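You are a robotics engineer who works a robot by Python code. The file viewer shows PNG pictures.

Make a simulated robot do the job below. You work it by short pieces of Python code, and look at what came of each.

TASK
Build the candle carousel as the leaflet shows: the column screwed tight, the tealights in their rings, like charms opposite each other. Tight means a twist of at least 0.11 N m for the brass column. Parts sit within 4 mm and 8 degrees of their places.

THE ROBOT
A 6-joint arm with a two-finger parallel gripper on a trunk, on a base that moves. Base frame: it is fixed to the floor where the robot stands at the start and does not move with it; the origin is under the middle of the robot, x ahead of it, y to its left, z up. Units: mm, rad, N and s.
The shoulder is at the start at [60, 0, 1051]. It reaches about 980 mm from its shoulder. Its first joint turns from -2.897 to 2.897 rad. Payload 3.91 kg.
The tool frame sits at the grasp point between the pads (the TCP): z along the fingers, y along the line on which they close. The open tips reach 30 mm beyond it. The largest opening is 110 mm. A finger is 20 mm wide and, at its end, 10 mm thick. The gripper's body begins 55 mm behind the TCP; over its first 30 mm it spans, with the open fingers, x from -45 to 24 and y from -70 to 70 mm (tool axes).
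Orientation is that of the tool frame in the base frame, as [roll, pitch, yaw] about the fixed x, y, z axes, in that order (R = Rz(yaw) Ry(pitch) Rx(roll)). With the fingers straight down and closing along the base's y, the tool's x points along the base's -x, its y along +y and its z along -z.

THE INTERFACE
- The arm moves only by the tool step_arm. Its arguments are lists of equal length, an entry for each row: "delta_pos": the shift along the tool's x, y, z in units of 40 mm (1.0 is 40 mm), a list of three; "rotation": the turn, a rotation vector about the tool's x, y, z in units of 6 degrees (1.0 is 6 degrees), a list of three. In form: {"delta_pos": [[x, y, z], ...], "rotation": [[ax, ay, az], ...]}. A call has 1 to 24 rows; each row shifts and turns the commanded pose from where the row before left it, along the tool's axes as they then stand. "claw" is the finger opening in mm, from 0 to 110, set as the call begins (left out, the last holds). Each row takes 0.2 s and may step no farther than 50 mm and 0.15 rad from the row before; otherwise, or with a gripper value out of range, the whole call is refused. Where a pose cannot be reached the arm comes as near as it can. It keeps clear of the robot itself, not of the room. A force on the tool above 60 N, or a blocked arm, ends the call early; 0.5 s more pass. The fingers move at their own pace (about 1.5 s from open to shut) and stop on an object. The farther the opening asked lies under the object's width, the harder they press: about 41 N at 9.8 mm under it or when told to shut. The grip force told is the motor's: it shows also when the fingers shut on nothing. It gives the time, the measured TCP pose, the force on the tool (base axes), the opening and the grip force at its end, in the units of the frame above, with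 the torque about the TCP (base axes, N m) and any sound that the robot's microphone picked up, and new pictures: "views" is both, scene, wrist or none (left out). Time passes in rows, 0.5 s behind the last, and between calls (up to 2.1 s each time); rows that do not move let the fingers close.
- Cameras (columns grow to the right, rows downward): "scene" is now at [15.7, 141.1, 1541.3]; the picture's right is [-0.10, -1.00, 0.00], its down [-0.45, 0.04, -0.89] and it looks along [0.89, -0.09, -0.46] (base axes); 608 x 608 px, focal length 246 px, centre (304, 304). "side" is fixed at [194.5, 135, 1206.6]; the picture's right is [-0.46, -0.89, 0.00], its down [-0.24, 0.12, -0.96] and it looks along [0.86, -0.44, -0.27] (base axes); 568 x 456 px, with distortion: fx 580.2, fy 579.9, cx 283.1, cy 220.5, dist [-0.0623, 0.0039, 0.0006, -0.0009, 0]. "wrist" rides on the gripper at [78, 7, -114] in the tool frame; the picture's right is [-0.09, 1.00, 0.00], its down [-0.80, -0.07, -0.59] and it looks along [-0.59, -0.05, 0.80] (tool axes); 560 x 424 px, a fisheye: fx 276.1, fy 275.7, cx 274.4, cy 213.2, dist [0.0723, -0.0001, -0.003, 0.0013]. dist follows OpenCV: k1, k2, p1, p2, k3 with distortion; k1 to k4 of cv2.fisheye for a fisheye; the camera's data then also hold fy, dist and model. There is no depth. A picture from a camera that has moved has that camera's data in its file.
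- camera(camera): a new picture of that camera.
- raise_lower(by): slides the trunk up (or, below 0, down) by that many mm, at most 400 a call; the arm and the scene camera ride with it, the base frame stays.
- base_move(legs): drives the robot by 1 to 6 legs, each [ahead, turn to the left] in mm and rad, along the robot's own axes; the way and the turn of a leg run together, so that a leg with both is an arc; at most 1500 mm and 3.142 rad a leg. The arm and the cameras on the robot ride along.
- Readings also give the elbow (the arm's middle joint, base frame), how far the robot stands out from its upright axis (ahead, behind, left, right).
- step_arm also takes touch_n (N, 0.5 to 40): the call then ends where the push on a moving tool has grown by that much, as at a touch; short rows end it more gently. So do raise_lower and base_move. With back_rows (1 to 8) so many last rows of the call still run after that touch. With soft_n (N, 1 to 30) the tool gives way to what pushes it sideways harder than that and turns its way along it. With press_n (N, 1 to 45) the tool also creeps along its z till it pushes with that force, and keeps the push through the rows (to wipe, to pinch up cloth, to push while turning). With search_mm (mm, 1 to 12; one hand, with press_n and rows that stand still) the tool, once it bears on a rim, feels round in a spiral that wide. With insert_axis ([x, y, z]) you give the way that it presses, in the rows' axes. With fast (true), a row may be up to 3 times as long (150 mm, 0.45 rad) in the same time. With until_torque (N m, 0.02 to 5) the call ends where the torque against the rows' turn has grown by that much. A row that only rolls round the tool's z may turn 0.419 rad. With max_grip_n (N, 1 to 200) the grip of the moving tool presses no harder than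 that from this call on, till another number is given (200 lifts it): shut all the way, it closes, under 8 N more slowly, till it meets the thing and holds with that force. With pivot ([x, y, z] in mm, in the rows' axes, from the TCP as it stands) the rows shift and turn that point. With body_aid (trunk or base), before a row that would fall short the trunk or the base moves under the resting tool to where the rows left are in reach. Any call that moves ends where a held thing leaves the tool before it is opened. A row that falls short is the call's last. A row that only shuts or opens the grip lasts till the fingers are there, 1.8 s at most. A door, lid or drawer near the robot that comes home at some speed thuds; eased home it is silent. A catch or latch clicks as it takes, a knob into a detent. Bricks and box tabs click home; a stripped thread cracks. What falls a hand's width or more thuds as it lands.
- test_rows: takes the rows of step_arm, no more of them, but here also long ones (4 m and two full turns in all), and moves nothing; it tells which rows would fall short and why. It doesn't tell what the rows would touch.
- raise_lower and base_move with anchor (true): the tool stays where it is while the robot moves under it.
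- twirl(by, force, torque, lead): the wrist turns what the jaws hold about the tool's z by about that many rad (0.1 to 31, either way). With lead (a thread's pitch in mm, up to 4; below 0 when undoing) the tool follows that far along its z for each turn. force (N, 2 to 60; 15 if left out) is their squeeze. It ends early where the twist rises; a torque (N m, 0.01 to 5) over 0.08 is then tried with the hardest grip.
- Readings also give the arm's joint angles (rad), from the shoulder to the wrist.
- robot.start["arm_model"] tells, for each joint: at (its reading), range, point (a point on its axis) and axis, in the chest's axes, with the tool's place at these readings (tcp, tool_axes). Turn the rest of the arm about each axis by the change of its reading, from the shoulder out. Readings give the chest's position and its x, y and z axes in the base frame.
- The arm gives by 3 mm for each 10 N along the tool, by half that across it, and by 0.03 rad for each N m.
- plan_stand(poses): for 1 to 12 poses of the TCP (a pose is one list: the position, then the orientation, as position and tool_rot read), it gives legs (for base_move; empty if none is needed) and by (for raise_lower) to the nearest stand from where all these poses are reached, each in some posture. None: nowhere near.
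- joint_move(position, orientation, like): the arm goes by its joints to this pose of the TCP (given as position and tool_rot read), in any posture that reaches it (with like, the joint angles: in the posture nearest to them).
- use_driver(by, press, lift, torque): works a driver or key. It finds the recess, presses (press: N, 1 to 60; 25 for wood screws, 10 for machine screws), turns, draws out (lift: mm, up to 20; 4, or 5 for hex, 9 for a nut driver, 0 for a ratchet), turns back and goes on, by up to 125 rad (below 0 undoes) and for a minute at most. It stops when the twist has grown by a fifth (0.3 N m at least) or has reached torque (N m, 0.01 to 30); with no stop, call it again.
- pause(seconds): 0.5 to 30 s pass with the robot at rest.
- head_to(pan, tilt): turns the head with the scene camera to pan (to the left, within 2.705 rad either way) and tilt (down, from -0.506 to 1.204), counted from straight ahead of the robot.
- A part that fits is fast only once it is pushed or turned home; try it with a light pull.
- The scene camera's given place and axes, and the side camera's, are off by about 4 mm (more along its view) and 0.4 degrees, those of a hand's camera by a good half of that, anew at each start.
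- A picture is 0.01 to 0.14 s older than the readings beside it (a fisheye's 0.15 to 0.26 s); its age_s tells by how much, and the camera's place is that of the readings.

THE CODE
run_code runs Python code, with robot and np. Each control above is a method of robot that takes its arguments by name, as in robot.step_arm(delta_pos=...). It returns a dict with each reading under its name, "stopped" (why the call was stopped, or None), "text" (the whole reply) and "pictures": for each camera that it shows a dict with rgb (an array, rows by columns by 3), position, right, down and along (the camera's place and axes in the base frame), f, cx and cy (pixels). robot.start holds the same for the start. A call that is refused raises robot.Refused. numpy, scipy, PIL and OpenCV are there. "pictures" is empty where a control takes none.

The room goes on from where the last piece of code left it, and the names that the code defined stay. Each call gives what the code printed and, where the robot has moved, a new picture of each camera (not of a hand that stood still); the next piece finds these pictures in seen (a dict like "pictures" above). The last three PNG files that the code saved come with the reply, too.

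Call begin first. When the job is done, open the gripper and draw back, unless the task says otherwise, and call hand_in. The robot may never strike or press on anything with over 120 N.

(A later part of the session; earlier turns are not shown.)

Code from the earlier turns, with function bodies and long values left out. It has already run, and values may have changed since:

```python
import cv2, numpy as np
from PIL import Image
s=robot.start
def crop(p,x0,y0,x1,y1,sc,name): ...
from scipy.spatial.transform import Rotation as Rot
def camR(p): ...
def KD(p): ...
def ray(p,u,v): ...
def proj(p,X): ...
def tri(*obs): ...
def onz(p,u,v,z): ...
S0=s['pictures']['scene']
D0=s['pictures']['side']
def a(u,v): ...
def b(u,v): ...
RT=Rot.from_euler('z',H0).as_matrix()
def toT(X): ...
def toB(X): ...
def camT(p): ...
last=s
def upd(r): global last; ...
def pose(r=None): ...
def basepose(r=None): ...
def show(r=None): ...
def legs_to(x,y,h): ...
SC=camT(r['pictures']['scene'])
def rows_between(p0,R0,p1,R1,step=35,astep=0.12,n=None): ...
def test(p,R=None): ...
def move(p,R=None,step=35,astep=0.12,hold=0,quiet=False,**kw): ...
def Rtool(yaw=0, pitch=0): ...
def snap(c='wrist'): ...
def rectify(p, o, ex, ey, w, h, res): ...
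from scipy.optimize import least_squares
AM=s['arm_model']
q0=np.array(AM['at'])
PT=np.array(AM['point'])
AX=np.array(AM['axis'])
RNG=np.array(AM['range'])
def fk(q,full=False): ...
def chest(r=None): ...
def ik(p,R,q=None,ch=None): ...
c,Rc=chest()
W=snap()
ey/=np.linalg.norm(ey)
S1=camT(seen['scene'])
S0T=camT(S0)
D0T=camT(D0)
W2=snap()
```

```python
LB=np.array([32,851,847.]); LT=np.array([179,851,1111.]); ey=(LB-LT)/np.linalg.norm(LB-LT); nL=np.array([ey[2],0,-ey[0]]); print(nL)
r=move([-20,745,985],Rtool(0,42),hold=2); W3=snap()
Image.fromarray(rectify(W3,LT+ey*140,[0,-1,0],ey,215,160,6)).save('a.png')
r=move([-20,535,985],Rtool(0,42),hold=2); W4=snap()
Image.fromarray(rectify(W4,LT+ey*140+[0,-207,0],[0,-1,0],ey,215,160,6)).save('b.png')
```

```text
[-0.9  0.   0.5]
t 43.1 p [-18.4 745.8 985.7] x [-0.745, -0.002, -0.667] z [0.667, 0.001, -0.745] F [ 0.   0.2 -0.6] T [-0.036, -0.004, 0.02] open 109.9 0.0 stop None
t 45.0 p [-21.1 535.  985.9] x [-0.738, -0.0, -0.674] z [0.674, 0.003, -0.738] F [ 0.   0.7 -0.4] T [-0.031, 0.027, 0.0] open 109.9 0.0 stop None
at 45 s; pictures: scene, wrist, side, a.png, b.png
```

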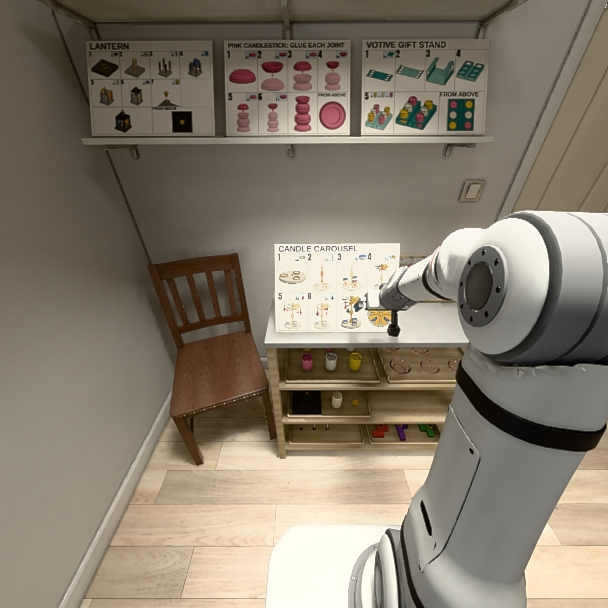

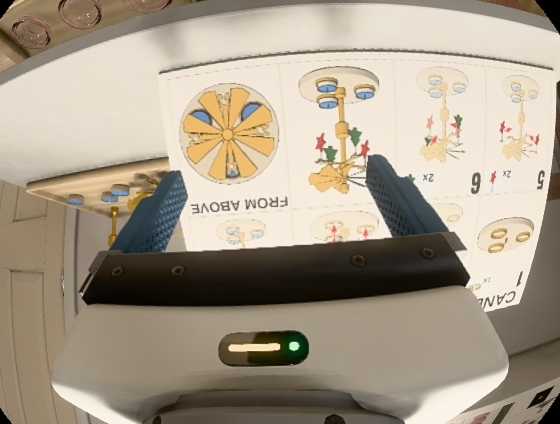

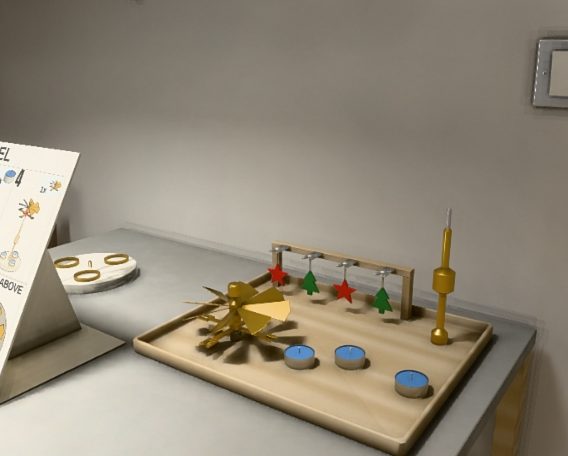

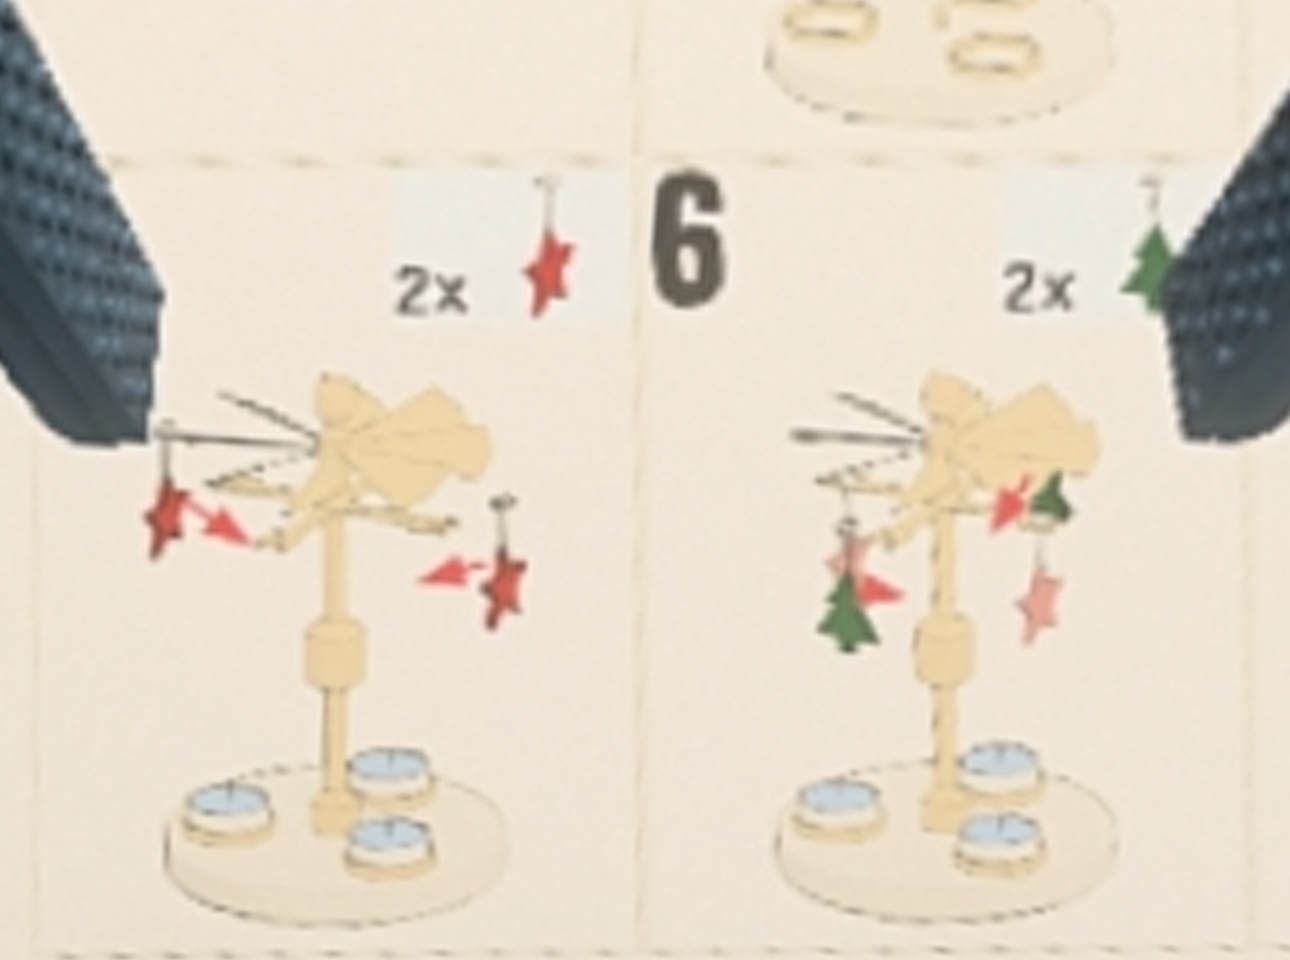

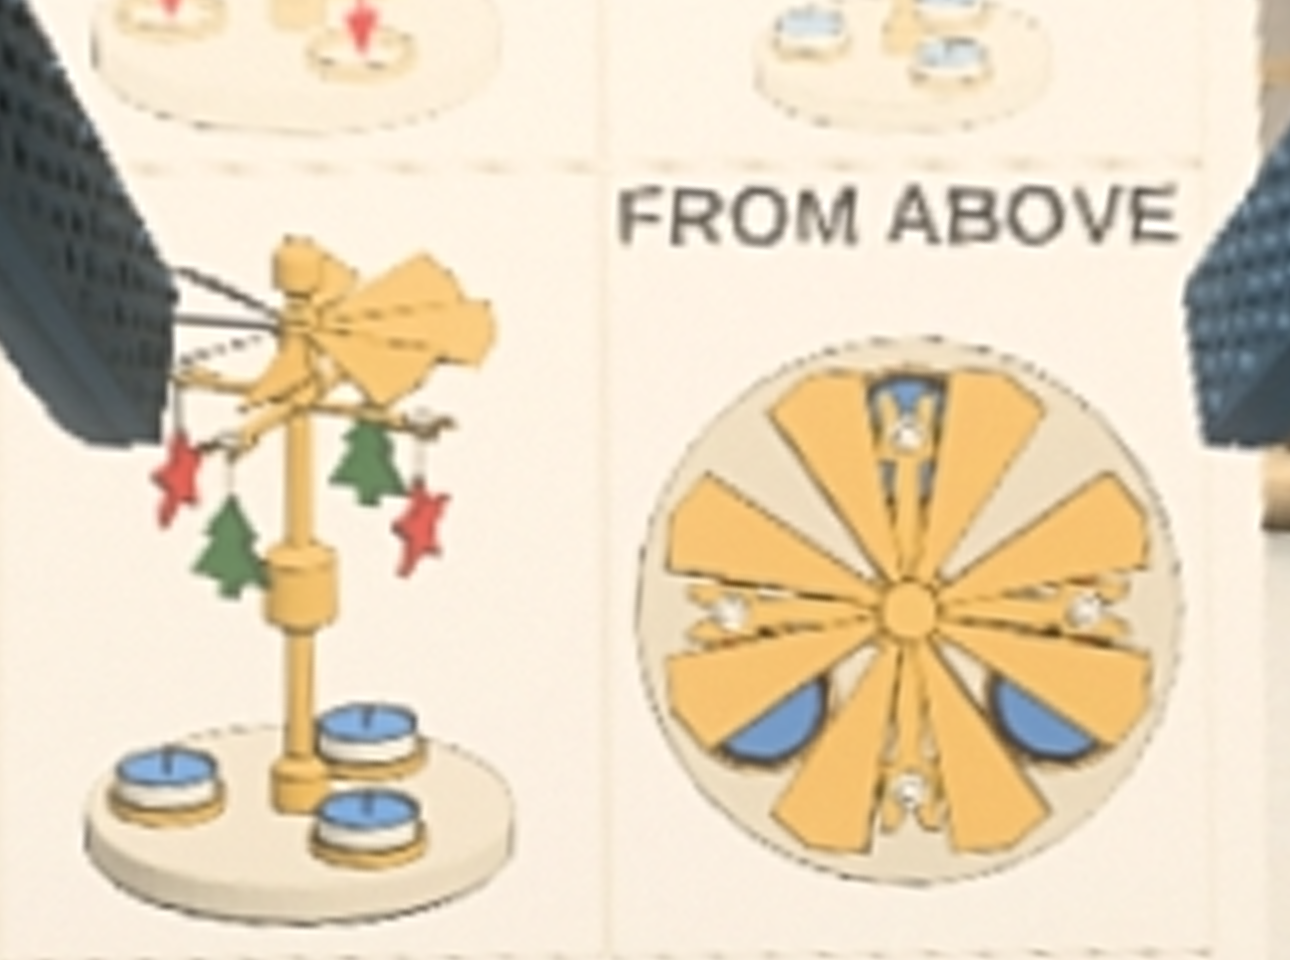

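```python
r=move([-150,450,1100],Rtool(0,10),hold=1)
upd(robot.raise_lower(by=200)); show()
for n,o in dict(tabL=[(SC,271,390),(S1,265,344),(S0T,235,320)],tabR=[(SC,498,390),(S0T,338,459)],legL=[(SC,285,476),(S1,283,458)],coltop=[(SC,436,286),(D0T,*b(898,158)[1:])],colfoot=[(SC,427,312),(D0T,*b(879,412)[1:])],t3=[(SC,441,328),(D0T,*b(823,495)[1:])],t2=[(SC,422,326.3),(D0T,*b(700,441)[1:])],t1=[(SC,414.5,331),(D0T,*b(598,441)[1:])]).items(): print(n,*tri(*o))
print(last['text'])
```

```text
t 46.9 p [-150.3  449.4 1100. ] x [-0.985, 0.003, -0.173] z [0.173, -0.003, -0.985] F [ 0.4  0.1 -0.4] T [0.022, -0.0, -0.02] open 109.9 0.0 stop None
t 49.9 p [-149.6  451.1 1299.6] x [-0.985, 0.002, -0.172] z [0.172, -0.003, -0.985] F [ 0.3  0.1 -0.1] T [0.013, 0.004, 0.0] open 109.9 0.1 stop None
tabL [-14.  881.7 837.5] [3.2 4.6 7.6]
tabR [-10.8  -8.8 837.9] [2.8 2.8]
legL [  65.4  875.2 -167.4] [0.4 0.4]
coltop [ 456.1   87.4 1029.7] [3.1 3.1]
colfoot [457.1  85.  861. ] [7.4 7.4]
t3 [325.5  68.6 864.2] [2.6 2.6]
t2 [340.9 156.8 863.1] [2. 2.]
t1 [304.7 207.8 862.9] [2. 2.]
t: 49.9
position: [766.5, 339.3, 1299.6]
tool_rot: [-3.139, 0.173, 2.037]
force: [0.2, -0.2, -0.1]
torque: [0.01, -0.01, 0.0]
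opening: 109.9
finger_force: 0.1
joint angles: [0.37, 0.016, 0.0, 1.73, 0.063, 1.236, -0.379]
elbow: [711.9, 739.0, 1528.5]
trunk travel left (down, up): [-555.0, 55.0]
robot x, y, heading: [680.8, 836.9, -1.101]
stands out: [517.0, 260.0, 263.0, 263.0]
chest position: [680.3, 837.6, 1128.6]
chest axes: [[0.4557, -0.8901, -0.0002], [0.8901, 0.4557, 0.0], [0.0001, -0.0001, 1.0]]
head pan, tilt: [-0.002, 0.6]
at 50 s; pictures: scene, wrist, side
```

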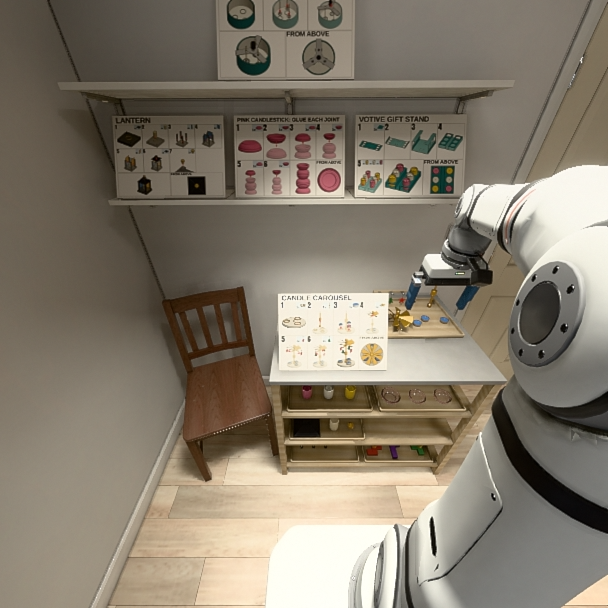

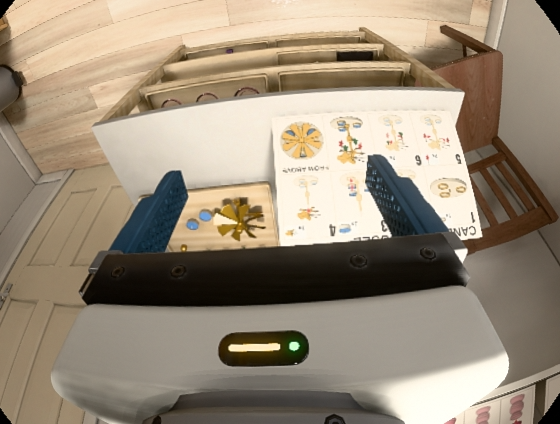

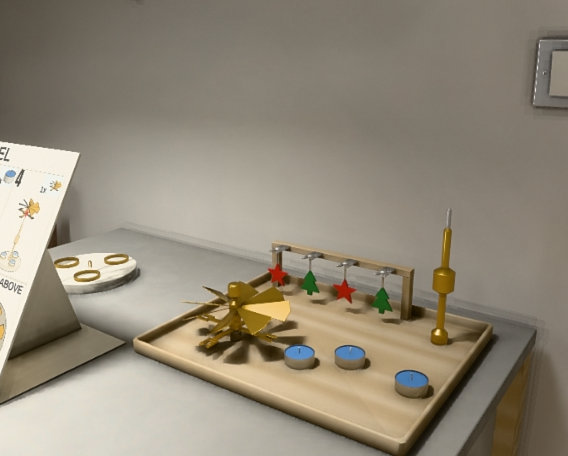

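```python
r=upd(robot.base_move(legs=[[0,-1.573],[370,0],[0,1.571]])); bp,bh=basepose(); print(bp,bh,r['stopped'])
r=upd(robot.base_move(legs=[[0,-bh],[-335-bp[0],0]])); print(basepose(),r['stopped']); show()
r=upd(robot.head_to(pan=0,tilt=1.0))
```

```text
[-626.7  215. ] 0.017048087260416178 None
(array([-339.5,  221. ]), np.float64(-0.0039519127395837295)) None
t 64.0 p [ 143.3   64.8 1301.2] x [-0.985, 0.013, -0.17] z [0.17, -0.008, -0.985] F [-0.4 -0.2  0.1] T [-0.031, -0.018, 0.04] open 109.9 0.0 stop None
at 65 s; pictures: scene, wrist, side
```

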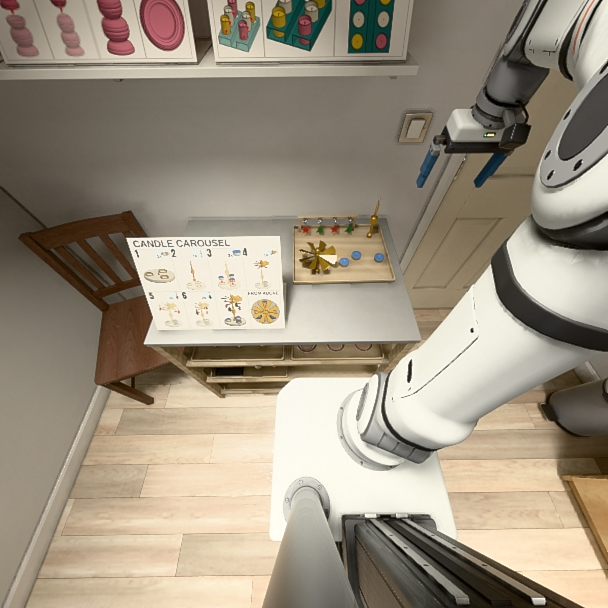

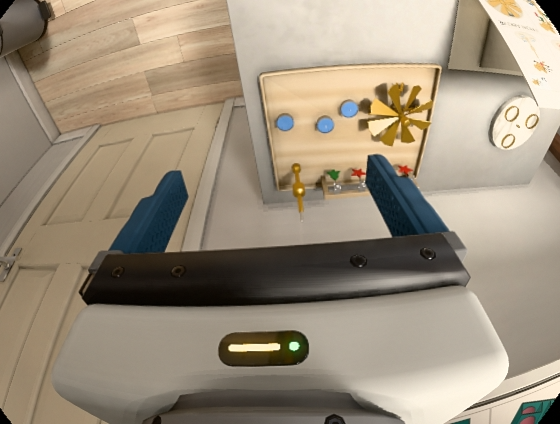

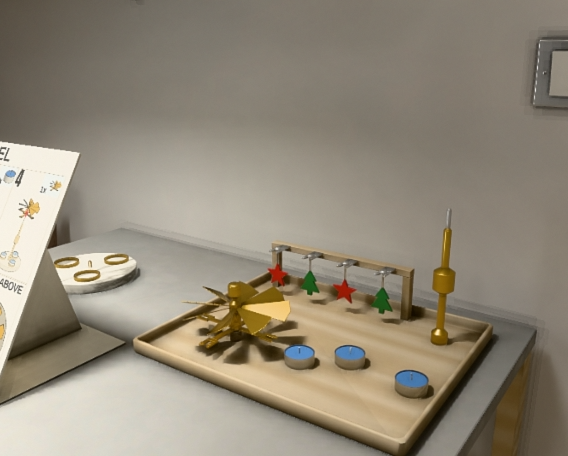

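```python
r=upd(robot.base_move(legs=[[33,0]])); print(basepose(),r['stopped'])
V={}
def look(name,p,R,**kw):
    move(p,R,hold=2,**kw); upd(robot.pause(seconds=0.5)); V[name]=snap(); V[name]['tp']=pose(); return V[name]
def qq(p,R):
    q,e=ik(p,R); return np.round(q,2).tolist(),round(e,1)
for P,R in [([280,230,1050],Rtool(0,0)),([300,100,1050],Rtool(0,0)),([300,330,1030],Rtool(0,0))]: print(qq(P,R))
look('a',[280,230,1050],Rtool(0,0))
look('b',[300,100,1050],Rtool(0,0))
look('c',[300,310,1030],Rtool(0,0))
def topview(p,x0,x1,y0,y1,z,res): return rectify(p,[x1,y1,z],[0,-1,0],[-1,0,0],y1-y0,x1-x0,res)
for n,f in zip('abc',('a.png','b.png','c.png')):
    Image.fromarray(cv2.resize(V[n]['rgb'][:250,60:500],None,fx=3,fy=3,interpolation=cv2.INTER_CUBIC)).save(f)
```

```text
(array([-304.4,  221.5]), np.float64(-0.006951912739583843)) None
([-0.03, 0.48, 0.0, 1.8, 0.0, 0.86, 0.03], np.float64(0.0))
([0.2, 0.55, 0.0, 1.68, 0.0, 0.91, -0.21], np.float64(0.0))
([-0.21, 0.57, 0.0, 1.7, -0.0, 0.87, 0.21], np.float64(0.0))
t 69.0 p [ 279.2  230.3 1050.7] x [-1.0, 0.005, -0.003] z [0.003, 0.005, -1.0] F [0.5 0.3 0.8] T [0.036, -0.04, 0.0] open 109.9 0.2 stop None
t 70.8 p [ 298.7  100.7 1050.7] x [-1.0, -0.005, 0.006] z [-0.006, -0.003, -1.0] F [0.1 0.4 0.2] T [-0.031, -0.04, 0.0] open 109.9 0.1 stop None
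t 73.2 p [ 301.   310.3 1029.3] x [-1.0, 0.004, 0.005] z [-0.005, -0.002, -1.0] F [ 0.4 -0.   0.2] T [0.027, -0.014, 0.01] open 109.9 0.1 stop None
at 74 s; pictures: scene, wrist, side, a.png, b.png, c.png
```

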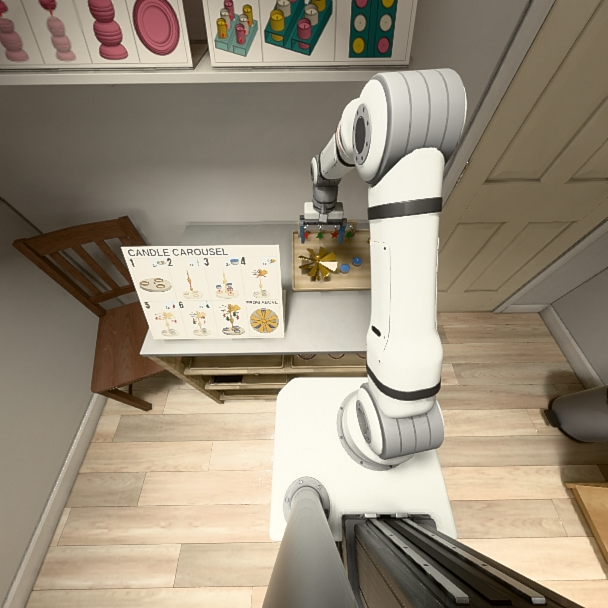

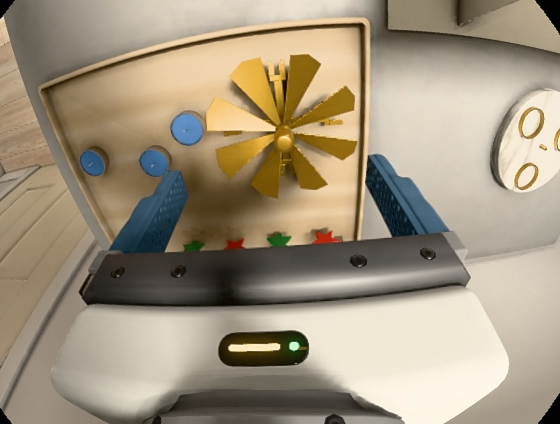

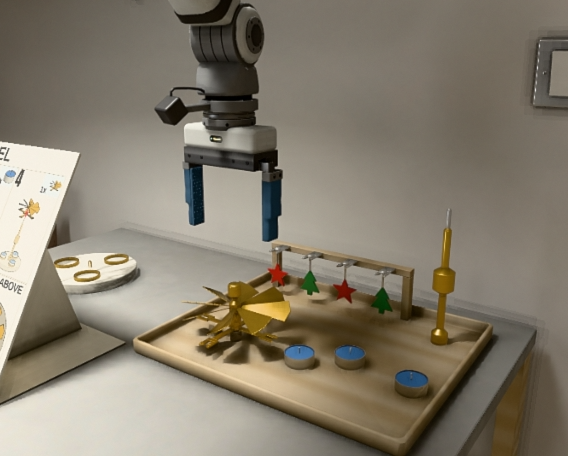

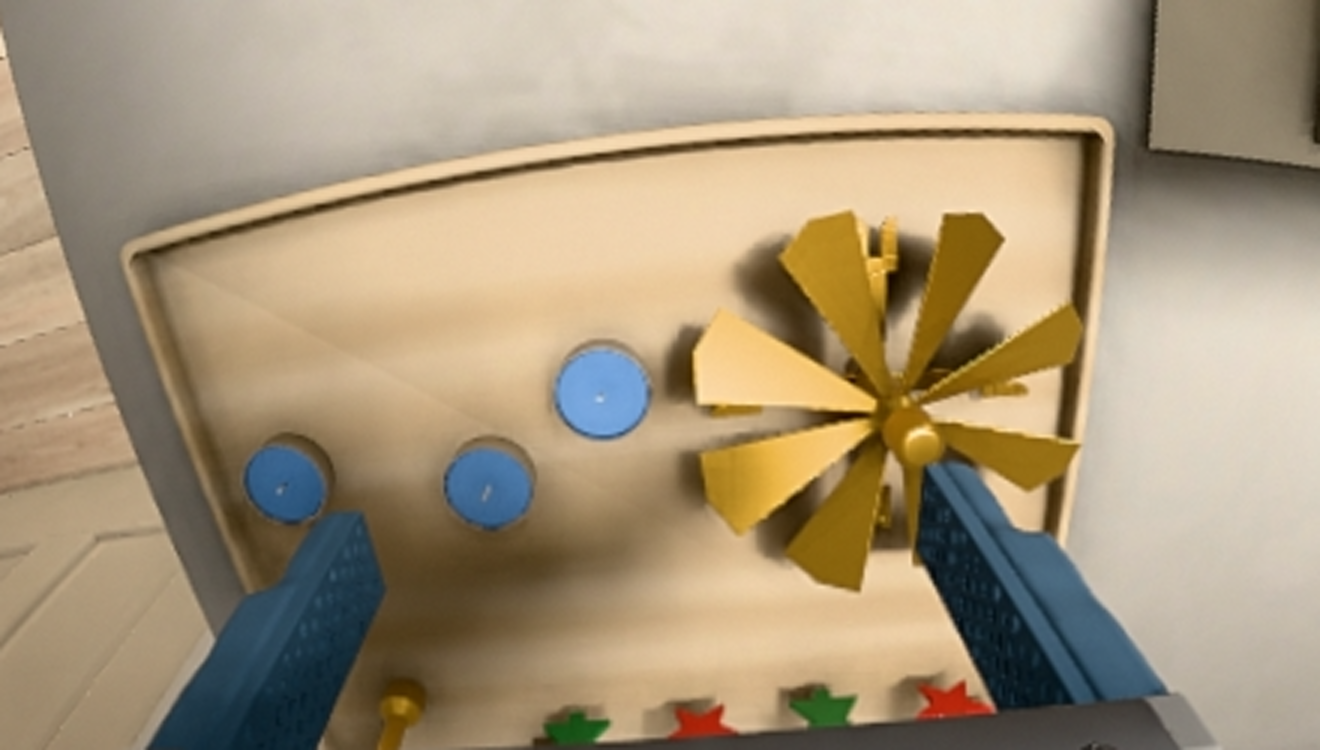

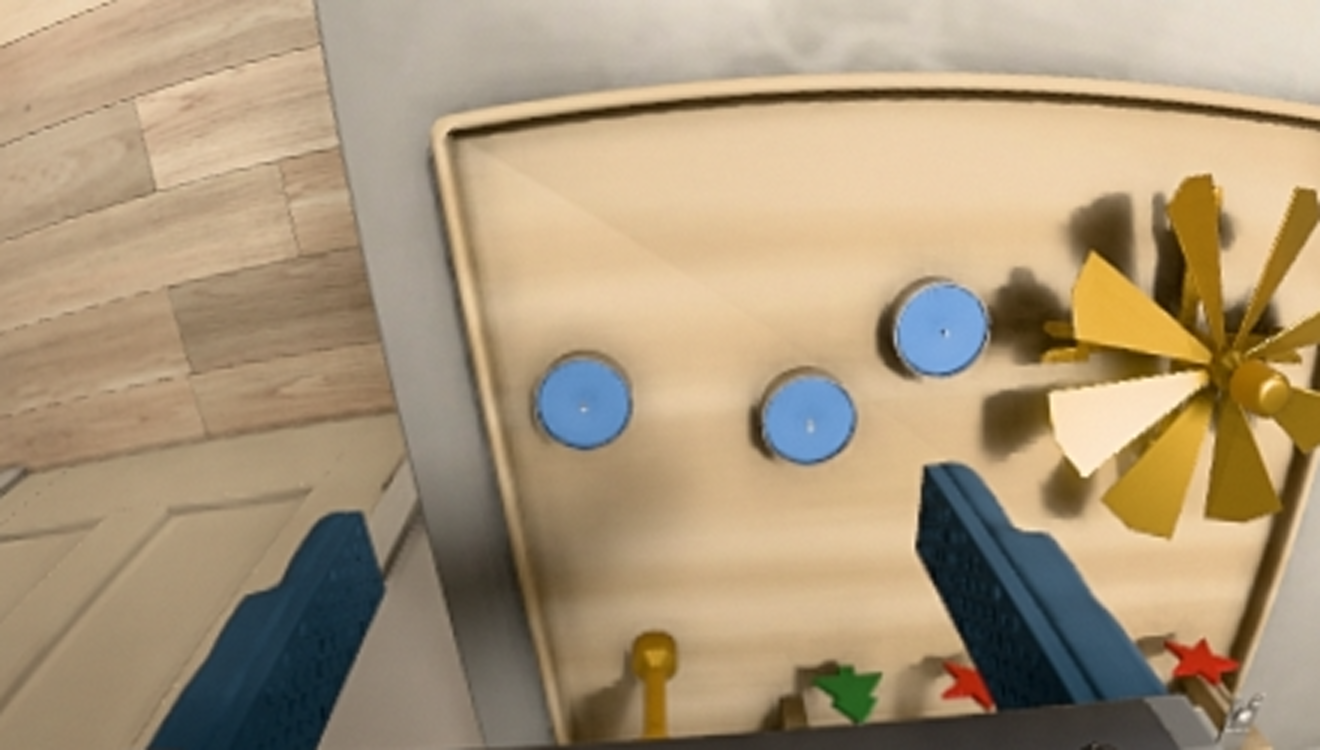

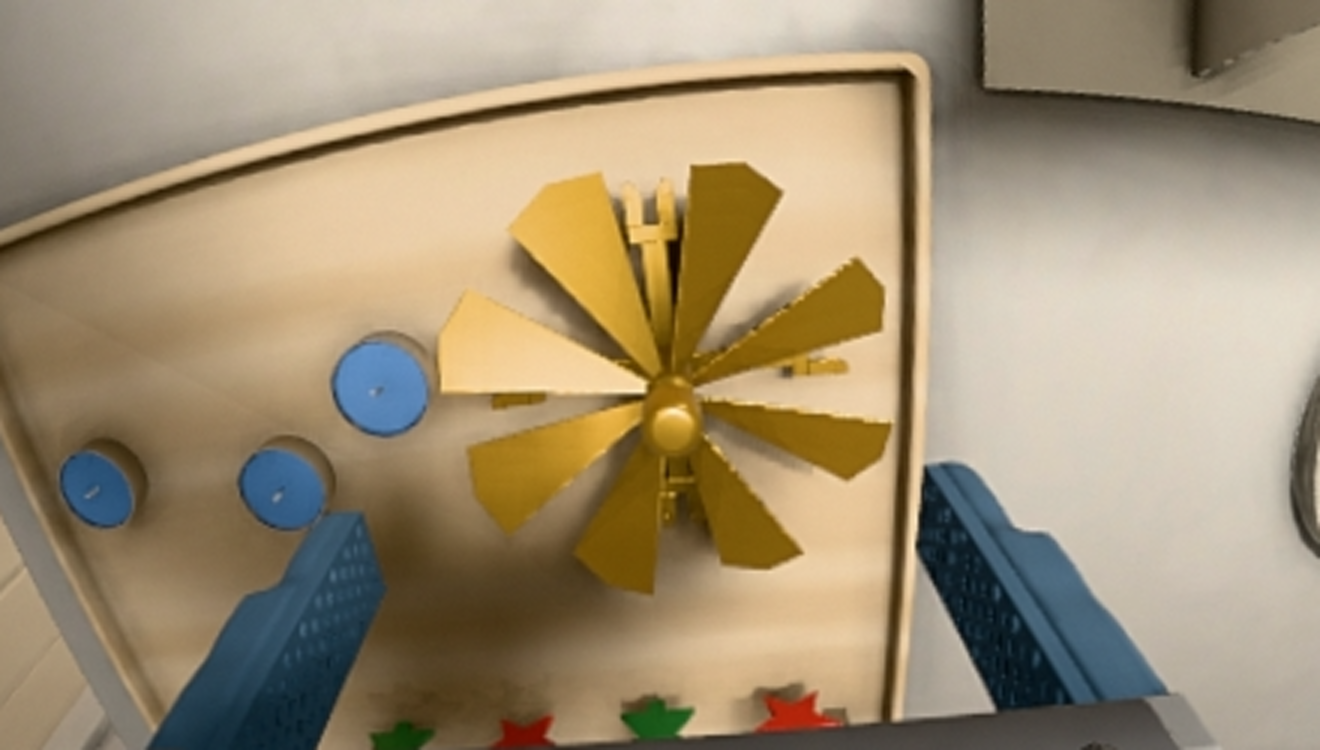

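```python
np.set_printoptions(precision=2)
for n in 'abc':
    p,R=V[n]['tp']; print(R.T@(V[n]['position']-p), np.round(Rot.from_matrix(R.T@camR(V[n])).as_rotvec(degrees=True),2))
look('d',[300,150,980],Rtool(0,0))
look('e',[290,150,1000],Rtool(60,0))
look('f',[290,130,1000],Rtool(120,0))
look('g',[290,150,1000],Rtool(30,15))
look('h',[290,150,1000],Rtool(-60,0))
look('i',[290,150,1000],Rtool(-120,0))
look('j',[280,150,1000],Rtool(-30,15))
Image.fromarray(np.vstack([np.hstack([V[n]['rgb'][:260] for n in 'def']),np.hstack([V[n]['rgb'][:260] for n in 'ghi'])])).save('a.png')
```

```text
[  77.88    4.61 -114.51] [-27.68 -30.03  91.49]
[  76.87    7.17 -114.64] [-27.61 -29.96  91.42]
[  77.5     6.6  -116.31] [-27.67 -30.19  91.42]
t 75.5 p [300.56 150.11 980.  ] x [-1.0, -0.007, -0.003] z [0.003, 0.002, -1.0] F [ 1.29 -0.54  0.3 ] T [-0.014, -0.027, 0.01] open 109.9 0.1 stop None
t 78.3 p [ 289.65  150.69 1000.5 ] x [-0.502, -0.865, -0.001] z [0.003, -0.0, -1.0] F [ 0.8  -0.18 -1.  ] T [0.004, -0.013, 0.02] open 109.9 0.0 stop None
t 81.1 p [ 291.04  128.81 1000.1 ] x [0.5, -0.866, -0.002] z [-0.002, 0.001, -1.0] F [-0.54 -0.4  -0.4 ] T [0.018, -0.009, -0.04] open 109.9 0.2 stop None
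t 85.0 p [288.49 151.27 998.9 ] x [-0.839, -0.48, -0.256] z [0.224, 0.125, -0.967] F [ 0.4  -0.31 -0.3 ] T [-0.036, -0.027, -0.01] open 109.9 0.0 stop None
t 88.9 p [ 290.46  150.95 1001.6 ] x [-0.499, 0.867, 0.0] z [0.005, 0.003, -1.0] F [ 0.35 -1.07 -0.1 ] T [-0.036, 0.018, -0.01] open 109.9 0.0 stop None
t 91.7 p [290.77 149.34 998.7 ] x [0.498, 0.867, -0.0] z [0.001, -0.001, -1.0] F [-0.22  0.45  0.3 ] T [0.022, -0.0, 0.03] open 109.9 0.0 stop None
t 95.7 p [ 278.15  148.77 1000.1 ] x [-0.836, 0.485, -0.256] z [0.221, -0.129, -0.967] F [ 0.71 -0.14  0.8 ] T [-0.004, 0.013, -0.01] open 109.9 0.1 stop None
at 96 s; pictures: scene, wrist, side, a.png
```

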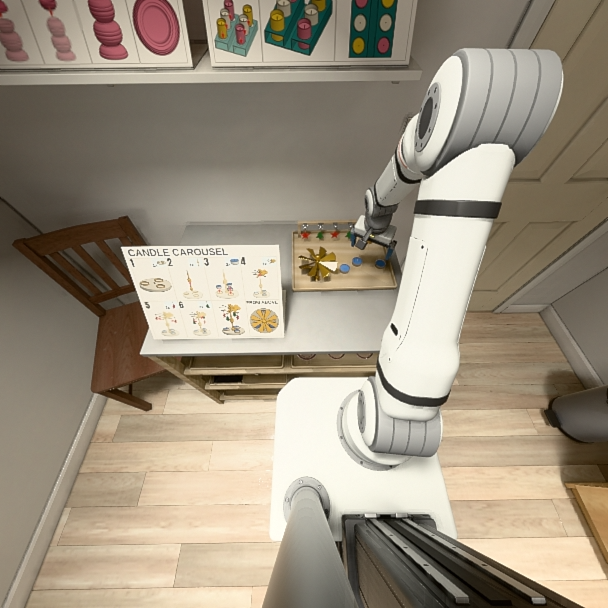

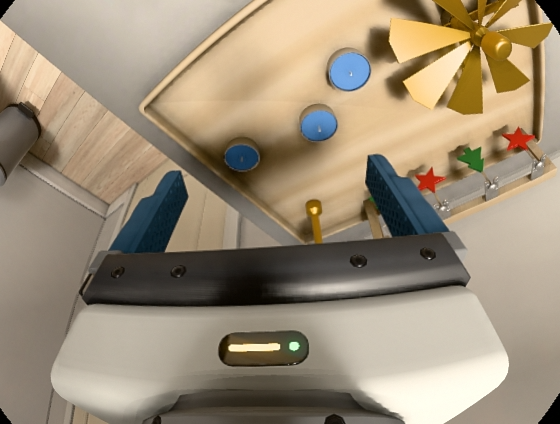

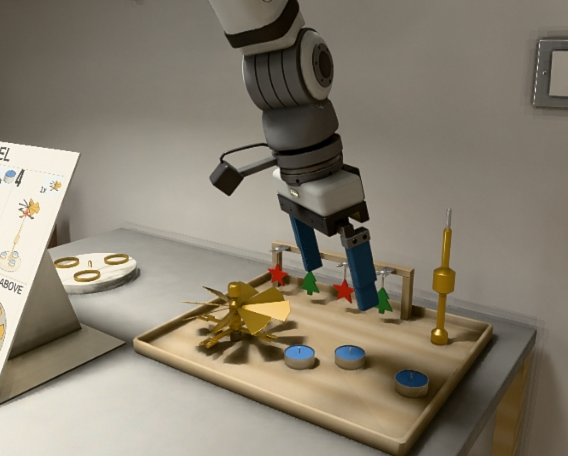

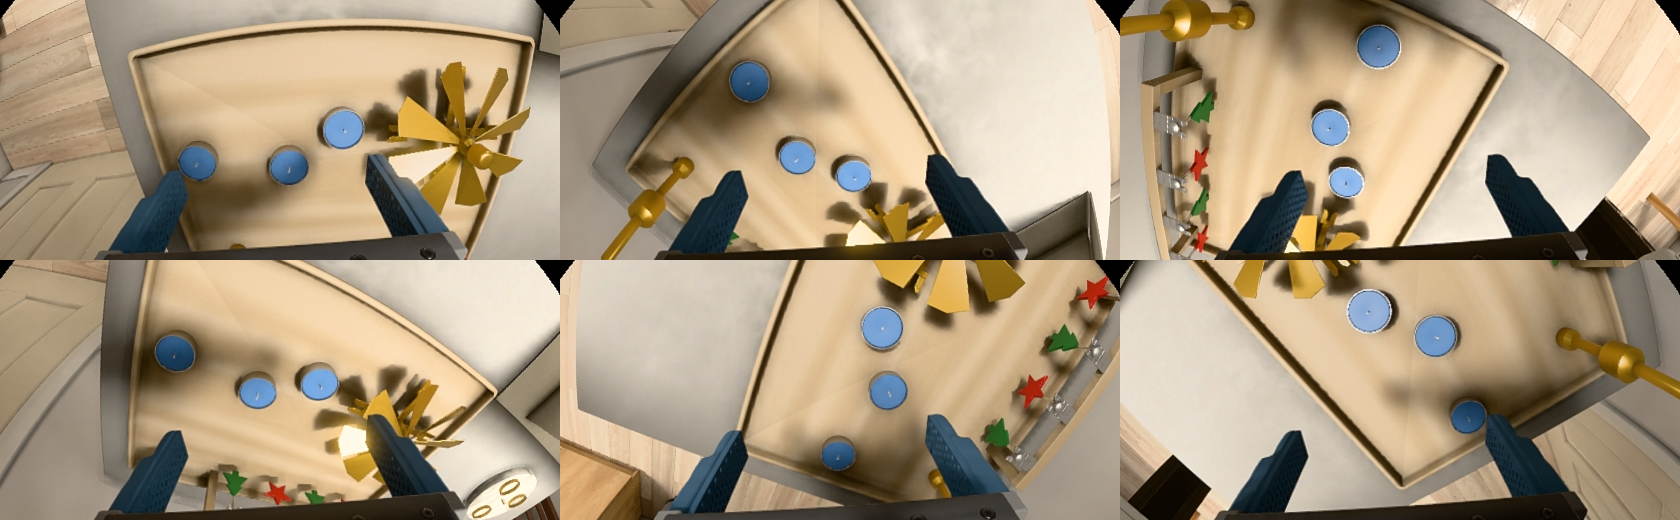

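```python
def blue_center(p,X0,z=863):
    res=4;w=60
    im=topview(p,X0[0]-w/2,X0[0]+w/2,X0[1]-w/2,X0[1]+w/2,z,res).astype(float)
    bl=im[...,2]-im[...,0]; c=np.median(bl[100:140,100:140]); m=(bl>c*0.5-8).astype(np.uint8)
    m=cv2.morphologyEx(m,cv2.MORPH_OPEN,np.ones((5,5),np.uint8))
    cs,_=cv2.findContours(m,cv2.RETR_EXTERNAL,cv2.CHAIN_APPROX_NONE)
    cs=[k for k in cs if cv2.pointPolygonTest(k,(120,120),False)>0]
    if not cs: return None
    k=cs[0][:,0].astype(float); 
    o=least_squares(lambda x:np.hypot(k[:,0]-x[0],k[:,1]-x[1])-x[2],[120,120,70],loss='soft_l1')
    X=np.array([X0[0]+w/2-o.x[1]/res,X0[1]+w/2-o.x[0]/res,z]); return X,o.x[2]/res,np.std(o.fun)/res
TL=[[304.7,207.8],[340.9,156.8],[325.5,68.6]]
obs=[]
for n in 'abcdefghij':
    for i,t in enumerate(TL):
        o=blue_center(V[n],t); print(n,i,o)
        if o and o[2]<0.6: obs.append((n,i,proj(V[n],o[0])[0]))
```

```text
a 0 (array([307.46, 210.85, 863.  ]), np.float64(17.291224355995563), np.float64(0.15163653574187477))
a 1 (array([341.94, 160.26, 863.  ]), np.float64(17.03173689967949), np.float64(0.2048353152538273))
a 2 (array([329.14,  73.73, 863.  ]), np.float64(16.996731332330867), np.float64(0.14954730876186353))
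b 0 (array([307.92, 210.7 , 863.  ]), np.float64(17.24250067356914), np.float64(0.1372515389082986))
b 1 (array([342.67, 159.99, 863.  ]), np.float64(17.154281882964558), np.float64(0.15522215303376702))
b 2 (array([329.86,  73.48, 863.  ]), np.float64(17.232791982285956), np.float64(0.1463435695273127))
c 0 (array([309.57, 213.62, 863.  ]), np.float64(17.259996076671104), np.float64(0.17254972056495468))
c 1 (array([344.29, 162.98, 863.  ]), np.float64(16.983457806102248), np.float64(0.23615277396246606))
c 2 (array([331.71,  76.01, 863.  ]), np.float64(16.95146430373745), np.float64(0.19795355452710103))
d 0 (array([307.45, 211.1 , 863.  ]), np.float64(17.226262924983562), np.float64(0.10760610081257334))
d 1 (array([341.72, 160.58, 863.  ]), np.float64(17.028022831540213), np.float64(0.1692672206589538))
d 2 (array([329.12,  74.85, 863.  ]), np.float64(17.19232902227914), np.float64(0.20687595274304094))
e 0 (array([308.05, 209.75, 863.  ]), np.float64(17.077198435987683), np.float64(0.152193944178199))
e 1 (array([342.54, 159.43, 863.  ]), np.float64(17.098786457369727), np.float64(0.1630575010941917))
e 2 (array([329.54,  73.69, 863.  ]), np.float64(17.036741045358628), np.float64(0.1394404725703825))
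f 0 (array([309.74, 211.01, 863.  ]), np.float64(17.252640809112137), np.float64(0.1847207943687749))
f 1 (array([344.49, 160.15, 863.  ]), np.float64(17.23885135664011), np.float64(0.18782403568269682))
f 2 (array([331.5 ,  73.81, 863.  ]), np.float64(17.24259892226682), np.float64(0.10857943519968193))
g 0 (array([307.35, 209.79, 863.  ]), np.float64(17.179566868215648), np.float64(0.14099602537301073))
g 1 (array([341.99, 159.49, 863.  ]), np.float64(17.10543447764392), np.float64(0.14464321363713153))
g 2 (array([329.02,  73.23, 863.  ]), np.float64(16.998556817344646), np.float64(0.2826910138364517))
h 0 (array([308.5 , 211.55, 863.  ]), np.float64(17.30720971151702), np.float64(0.12066023828974151))
h 1 (array([343.03, 161.36, 863.  ]), np.float64(17.172450330857668), np.float64(0.11753888118894107))
h 2 (array([330.07,  75.1 , 863.  ]), np.float64(17.14865553564178), np.float64(0.338223315143934))
i 0 (array([307.48, 211.35, 863.  ]), np.float64(17.456475810300955), np.float64(0.11909062170661507))
i 1 (array([342.08, 160.91, 863.  ]), np.float64(17.27763431739304), np.float64(0.11948923394690884))
i 2 (array([329.03,  74.51, 863.  ]), np.float64(17.20315649570269), np.float64(0.20494856430025227))
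j 0 (array([306.43, 209.65, 863.  ]), np.float64(17.25750941157479), np.float64(0.13059942213293554))
j 1 (array([340.71, 159.34, 863.  ]), np.float64(17.095115239165654), np.float64(0.17525041512484013))
j 2 (array([327.98,  72.88, 863.  ]), np.float64(16.915868999571995), np.float64(0.3480221026349624))
at 96 s; pictures: none, as the robot has not moved
```

```python
for k in range(3):
    r=robot.camera(camera='wrist'); print({a:b for a,b in r.items() if a in('position','tool_rot','joint angles','t')}, r['pictures']['wrist']['position'],r['pictures']['wrist']['along'].tolist())
print(last['position'],last['tool_rot'])
CAMP=np.array([78,7,-114.]); CAMR=Rot.from_rotvec(np.mean([Rot.from_matrix(V[n]['tp'][1].T@camR(V[n])).as_rotvec() for n in 'abcdefghij'],0)).as_matrix()
cp=np.array([V[n]['tp'][1].T@(V[n]['position']-V[n]['tp'][0]) for n in 'abcdefghij']); print(cp.mean(0),cp.std(0))
def setcam(p,pos,R):
    q=dict(p);q['position']=pos;q['right'],q['down'],q['along']=R.T;return q
def corr(p,x,w):
    tp,tR=p['tp']; pos1=tp+tR@cp.mean(0); R1=tR@CAMR; pos2=p['position']; R2=Rot.from_matrix(camR(p)).as_matrix()
    pos=w*pos1+(1-w)*pos2; R=R2@Rot.from_rotvec(w*Rot.from_matrix(R2.T@R1).as_rotvec()).as_matrix()
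    return setcam(p,pos+R@CAMR.T@x[:3],R@Rot.from_rotvec(x[3:6]/1000).as_matrix())
for w in (0,.5,1):
    def f(x):
        X=x[6:].reshape(3,3); return np.r_[np.concatenate([proj(corr(V[n],x,w),X[i])[0]-uv for n,i,uv in obs]),x[:3]/2.5*2,x[3:6]/4*2]
    o=least_squares(f,np.r_[np.zeros(6),np.c_[TL,[863]*3].ravel()]); print(w,np.std(o.fun),o.x[:6],o.x[6:].reshape(3,3))
```

```text
{} [ 700.8  -75.5 1090.6] [-0.0969, -0.7743, -0.6253]
{} [ 700.8  -75.5 1090.6] [-0.0969, -0.7743, -0.6253]
{} [ 700.8  -75.5 1090.6] [-0.0969, -0.7743, -0.6253]
[689.8, -178.9, 999.8] [3.142, 0.257, 1.512]
[  77.6     6.24 -114.48] [1.05 0.86 0.84]
0 0.6435687938898512 [ 0.71  0.6  -0.1   0.61 -0.24  1.38] [[308.68 212.03 858.64]
 [343.88 160.66 858.29]
 [330.58  72.93 858.49]]
0.5 0.4359237488390234 [ 0.77  0.73 -0.17  0.6   0.29  1.1 ] [[308.87 212.63 858.25]
 [344.15 161.19 857.92]
 [330.82  73.33 858.23]]
1 0.46018090850383864 [ 0.85  0.86 -0.26  0.61  0.83  0.83] [[309.06 213.24 857.83]
 [344.42 161.72 857.51]
 [331.07  73.71 857.92]]
at 96 s; pictures: none, as the robot has not moved
```

```python
XC=np.array([0.77,0.73,-0.17,0.6,0.29,1.1]); CP=cp.mean(0)
est=[*pose()]; nest=1; LOG=[]
def blend(p0,R0,p1,R1,g): return p0+g*(p1-p0), R0@Rot.from_rotvec(g*Rot.from_matrix(R0.T@R1).as_rotvec()).as_matrix()
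def reset_est():
    global est,nest; est=[*pose()]; nest=1
def fuse(p,R):
    global est,nest; nest=min(nest+1,6); est=[*blend(*est,p,R,1/nest)]
def move(p,R=None,step=35,astep=0.12,hold=2,quiet=False,fz=True,**kw):
    global est
    p0,R0=est; R=R0 if R is None else R; p=np.array(p,float)
    dp,dr=rows_between(p0,R0,p,R,step,astep)
    dp+=[[0,0,0]]*hold; dr+=[[0,0,0]]*hold
    for i in range(0,len(dp),24):
        r=upd(robot.step_arm(delta_pos=dp[i:i+24],rotation=dr[i:i+24],**kw))
        if r['stopped']: break
    pm,Rm=pose(); e=pm-p; er=Rot.from_matrix(Rm@R.T).as_rotvec()*1000; LOG.append((e,er))
    if r['stopped'] or np.linalg.norm(e)>5: reset_est()
    else:
        est=[p,R]
        if fz: fuse(pm,Rm)
    if not quiet: print('t',r['t'],'p',pm.round(1),'err',e.round(1),er.round(0),'F',(np.array(r['force'])@RT).round(1),'T',(np.array(r['torque'])@RT).round(2),'open',r['opening'],r['finger_force'],'stop',r['stopped'],[l for l in r['text'].split('\n') if 'sound' in l or 'hear' in l])
    return r
def wsnap(name=None,use=True):
    p=snap(); Rc=Rot.from_matrix(camR(p)).as_matrix(); R2=Rc@CAMR.T; p2=p['position']-R2@CP
    pm,Rm=blend(*pose(),p2,R2,0.5)
    if use:
        if np.linalg.norm(p2-est[0])<4: fuse(p2,R2)
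        pm,Rm=blend(pm,Rm,*est,0.6)
    q=setcam(p,pm+Rm@(CP+XC[:3]),Rm@CAMR@Rot.from_rotvec(XC[3:]/1000).as_matrix()); q['tp']=(pm,Rm)
    if name: V[name]=q
    return q
def look(name,p,R,**kw):
    move(p,R,hold=3,**kw); return wsnap(name)
def zoom(p,X,half=50,sc=6):
    u,v=proj(p,X)[0]; M=np.array([[sc,0,-(u-half)*sc],[0,sc,-(v-half)*sc]]); return cv2.warpAffine(p['rgb'],M,(2*half*sc,2*half*sc),flags=cv2.INTER_CUBIC)
def vplane(p,C,w,h,res,n=None):
    # picture of the upright plane through C facing the camera; C at the picture's middle
    d=np.array(C,float)-p['position'] if n is None else np.array(n,float); d[2]=0; d/=np.linalg.norm(d); ex=np.array([d[1],-d[0],0]); o=np.array(C,float)-ex*w/2+[0,0,h/2]
    return rectify(p,o,ex,[0,0,-1],w,h,res),o,ex
def grid(im,res,x0,y0,sx=1,sy=-1,st=10):
    im=im.copy(); H,Wd=im.shape[:2]
    for i in range(Wd):
        a=x0+sx*i/res;b_=x0+sx*(i+1)/res
        if np.floor(a/st)!=np.floor(b_/st): v=int(round(a/st)*st); im[:8,i]=(255,0,255); im[::12,i]=(255,0,255); cv2.putText(im,str(v),(i-12,20),0,0.35,(255,0,255),1)
    for j in range(H):
        a=y0+sy*j/res;b_=y0+sy*(j+1)/res
        if np.floor(a/st)!=np.floor(b_/st): v=int(round(a/st)*st); im[j,:8]=(255,0,255); im[j,::12]=(255,0,255); cv2.putText(im,str(v),(10,j+4),0,0.35,(255,0,255),1)
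    return im
def save(im,f='a.png'): Image.fromarray(np.ascontiguousarray(im).astype(np.uint8)).save(f)
print(qq([340,87,1010],Rtool(0,35)),qq([360,170,1010],Rtool(-40,35)))
look('k',[340,87,1010],Rtool(0,35))
look('l',[360,170,1010],Rtool(-40,35))
look('m',[350,20,1010],Rtool(30,35))
COL=np.array([457,87,940.])
save(np.hstack([grid(vplane(V[n],COL,70,220,5)[0],5,-35,1050) for n in 'klm']))
```

```text
([0.27, 0.53, 0.0, 1.98, 1.32, 0.16, -1.55], np.float64(0.0)) ([-0.06, 0.59, 0.0, 1.87, -1.12, 0.45, 1.73], np.float64(0.0))
t 98.3 p [ 340.    88.3 1011.5] err [0.  1.3 1.5] [-3. -2. -1.] F [ 0.3  0.2 -1.1] T [-0.02  0.01  0.  ] open 109.9 0.1 stop None []
t 99.3 p [ 344.   104.8 1011.9] err [-16.  -65.2   1.9] [ -5.  -4. 551.] F [-0.2  0.   0.5] T [-0.01  0.   -0.02] open 109.9 0.0 stop None []
t 101.2 p [ 350.6   20.  1008.4] err [ 0.6 -0.  -1.6] [-2. -1.  5.] F [-0.5 -0.5 -0.8] T [-0.01  0.    0.01] open 109.9 0.0 stop None []
at 101 s; pictures: scene, wrist, side, a.png
```

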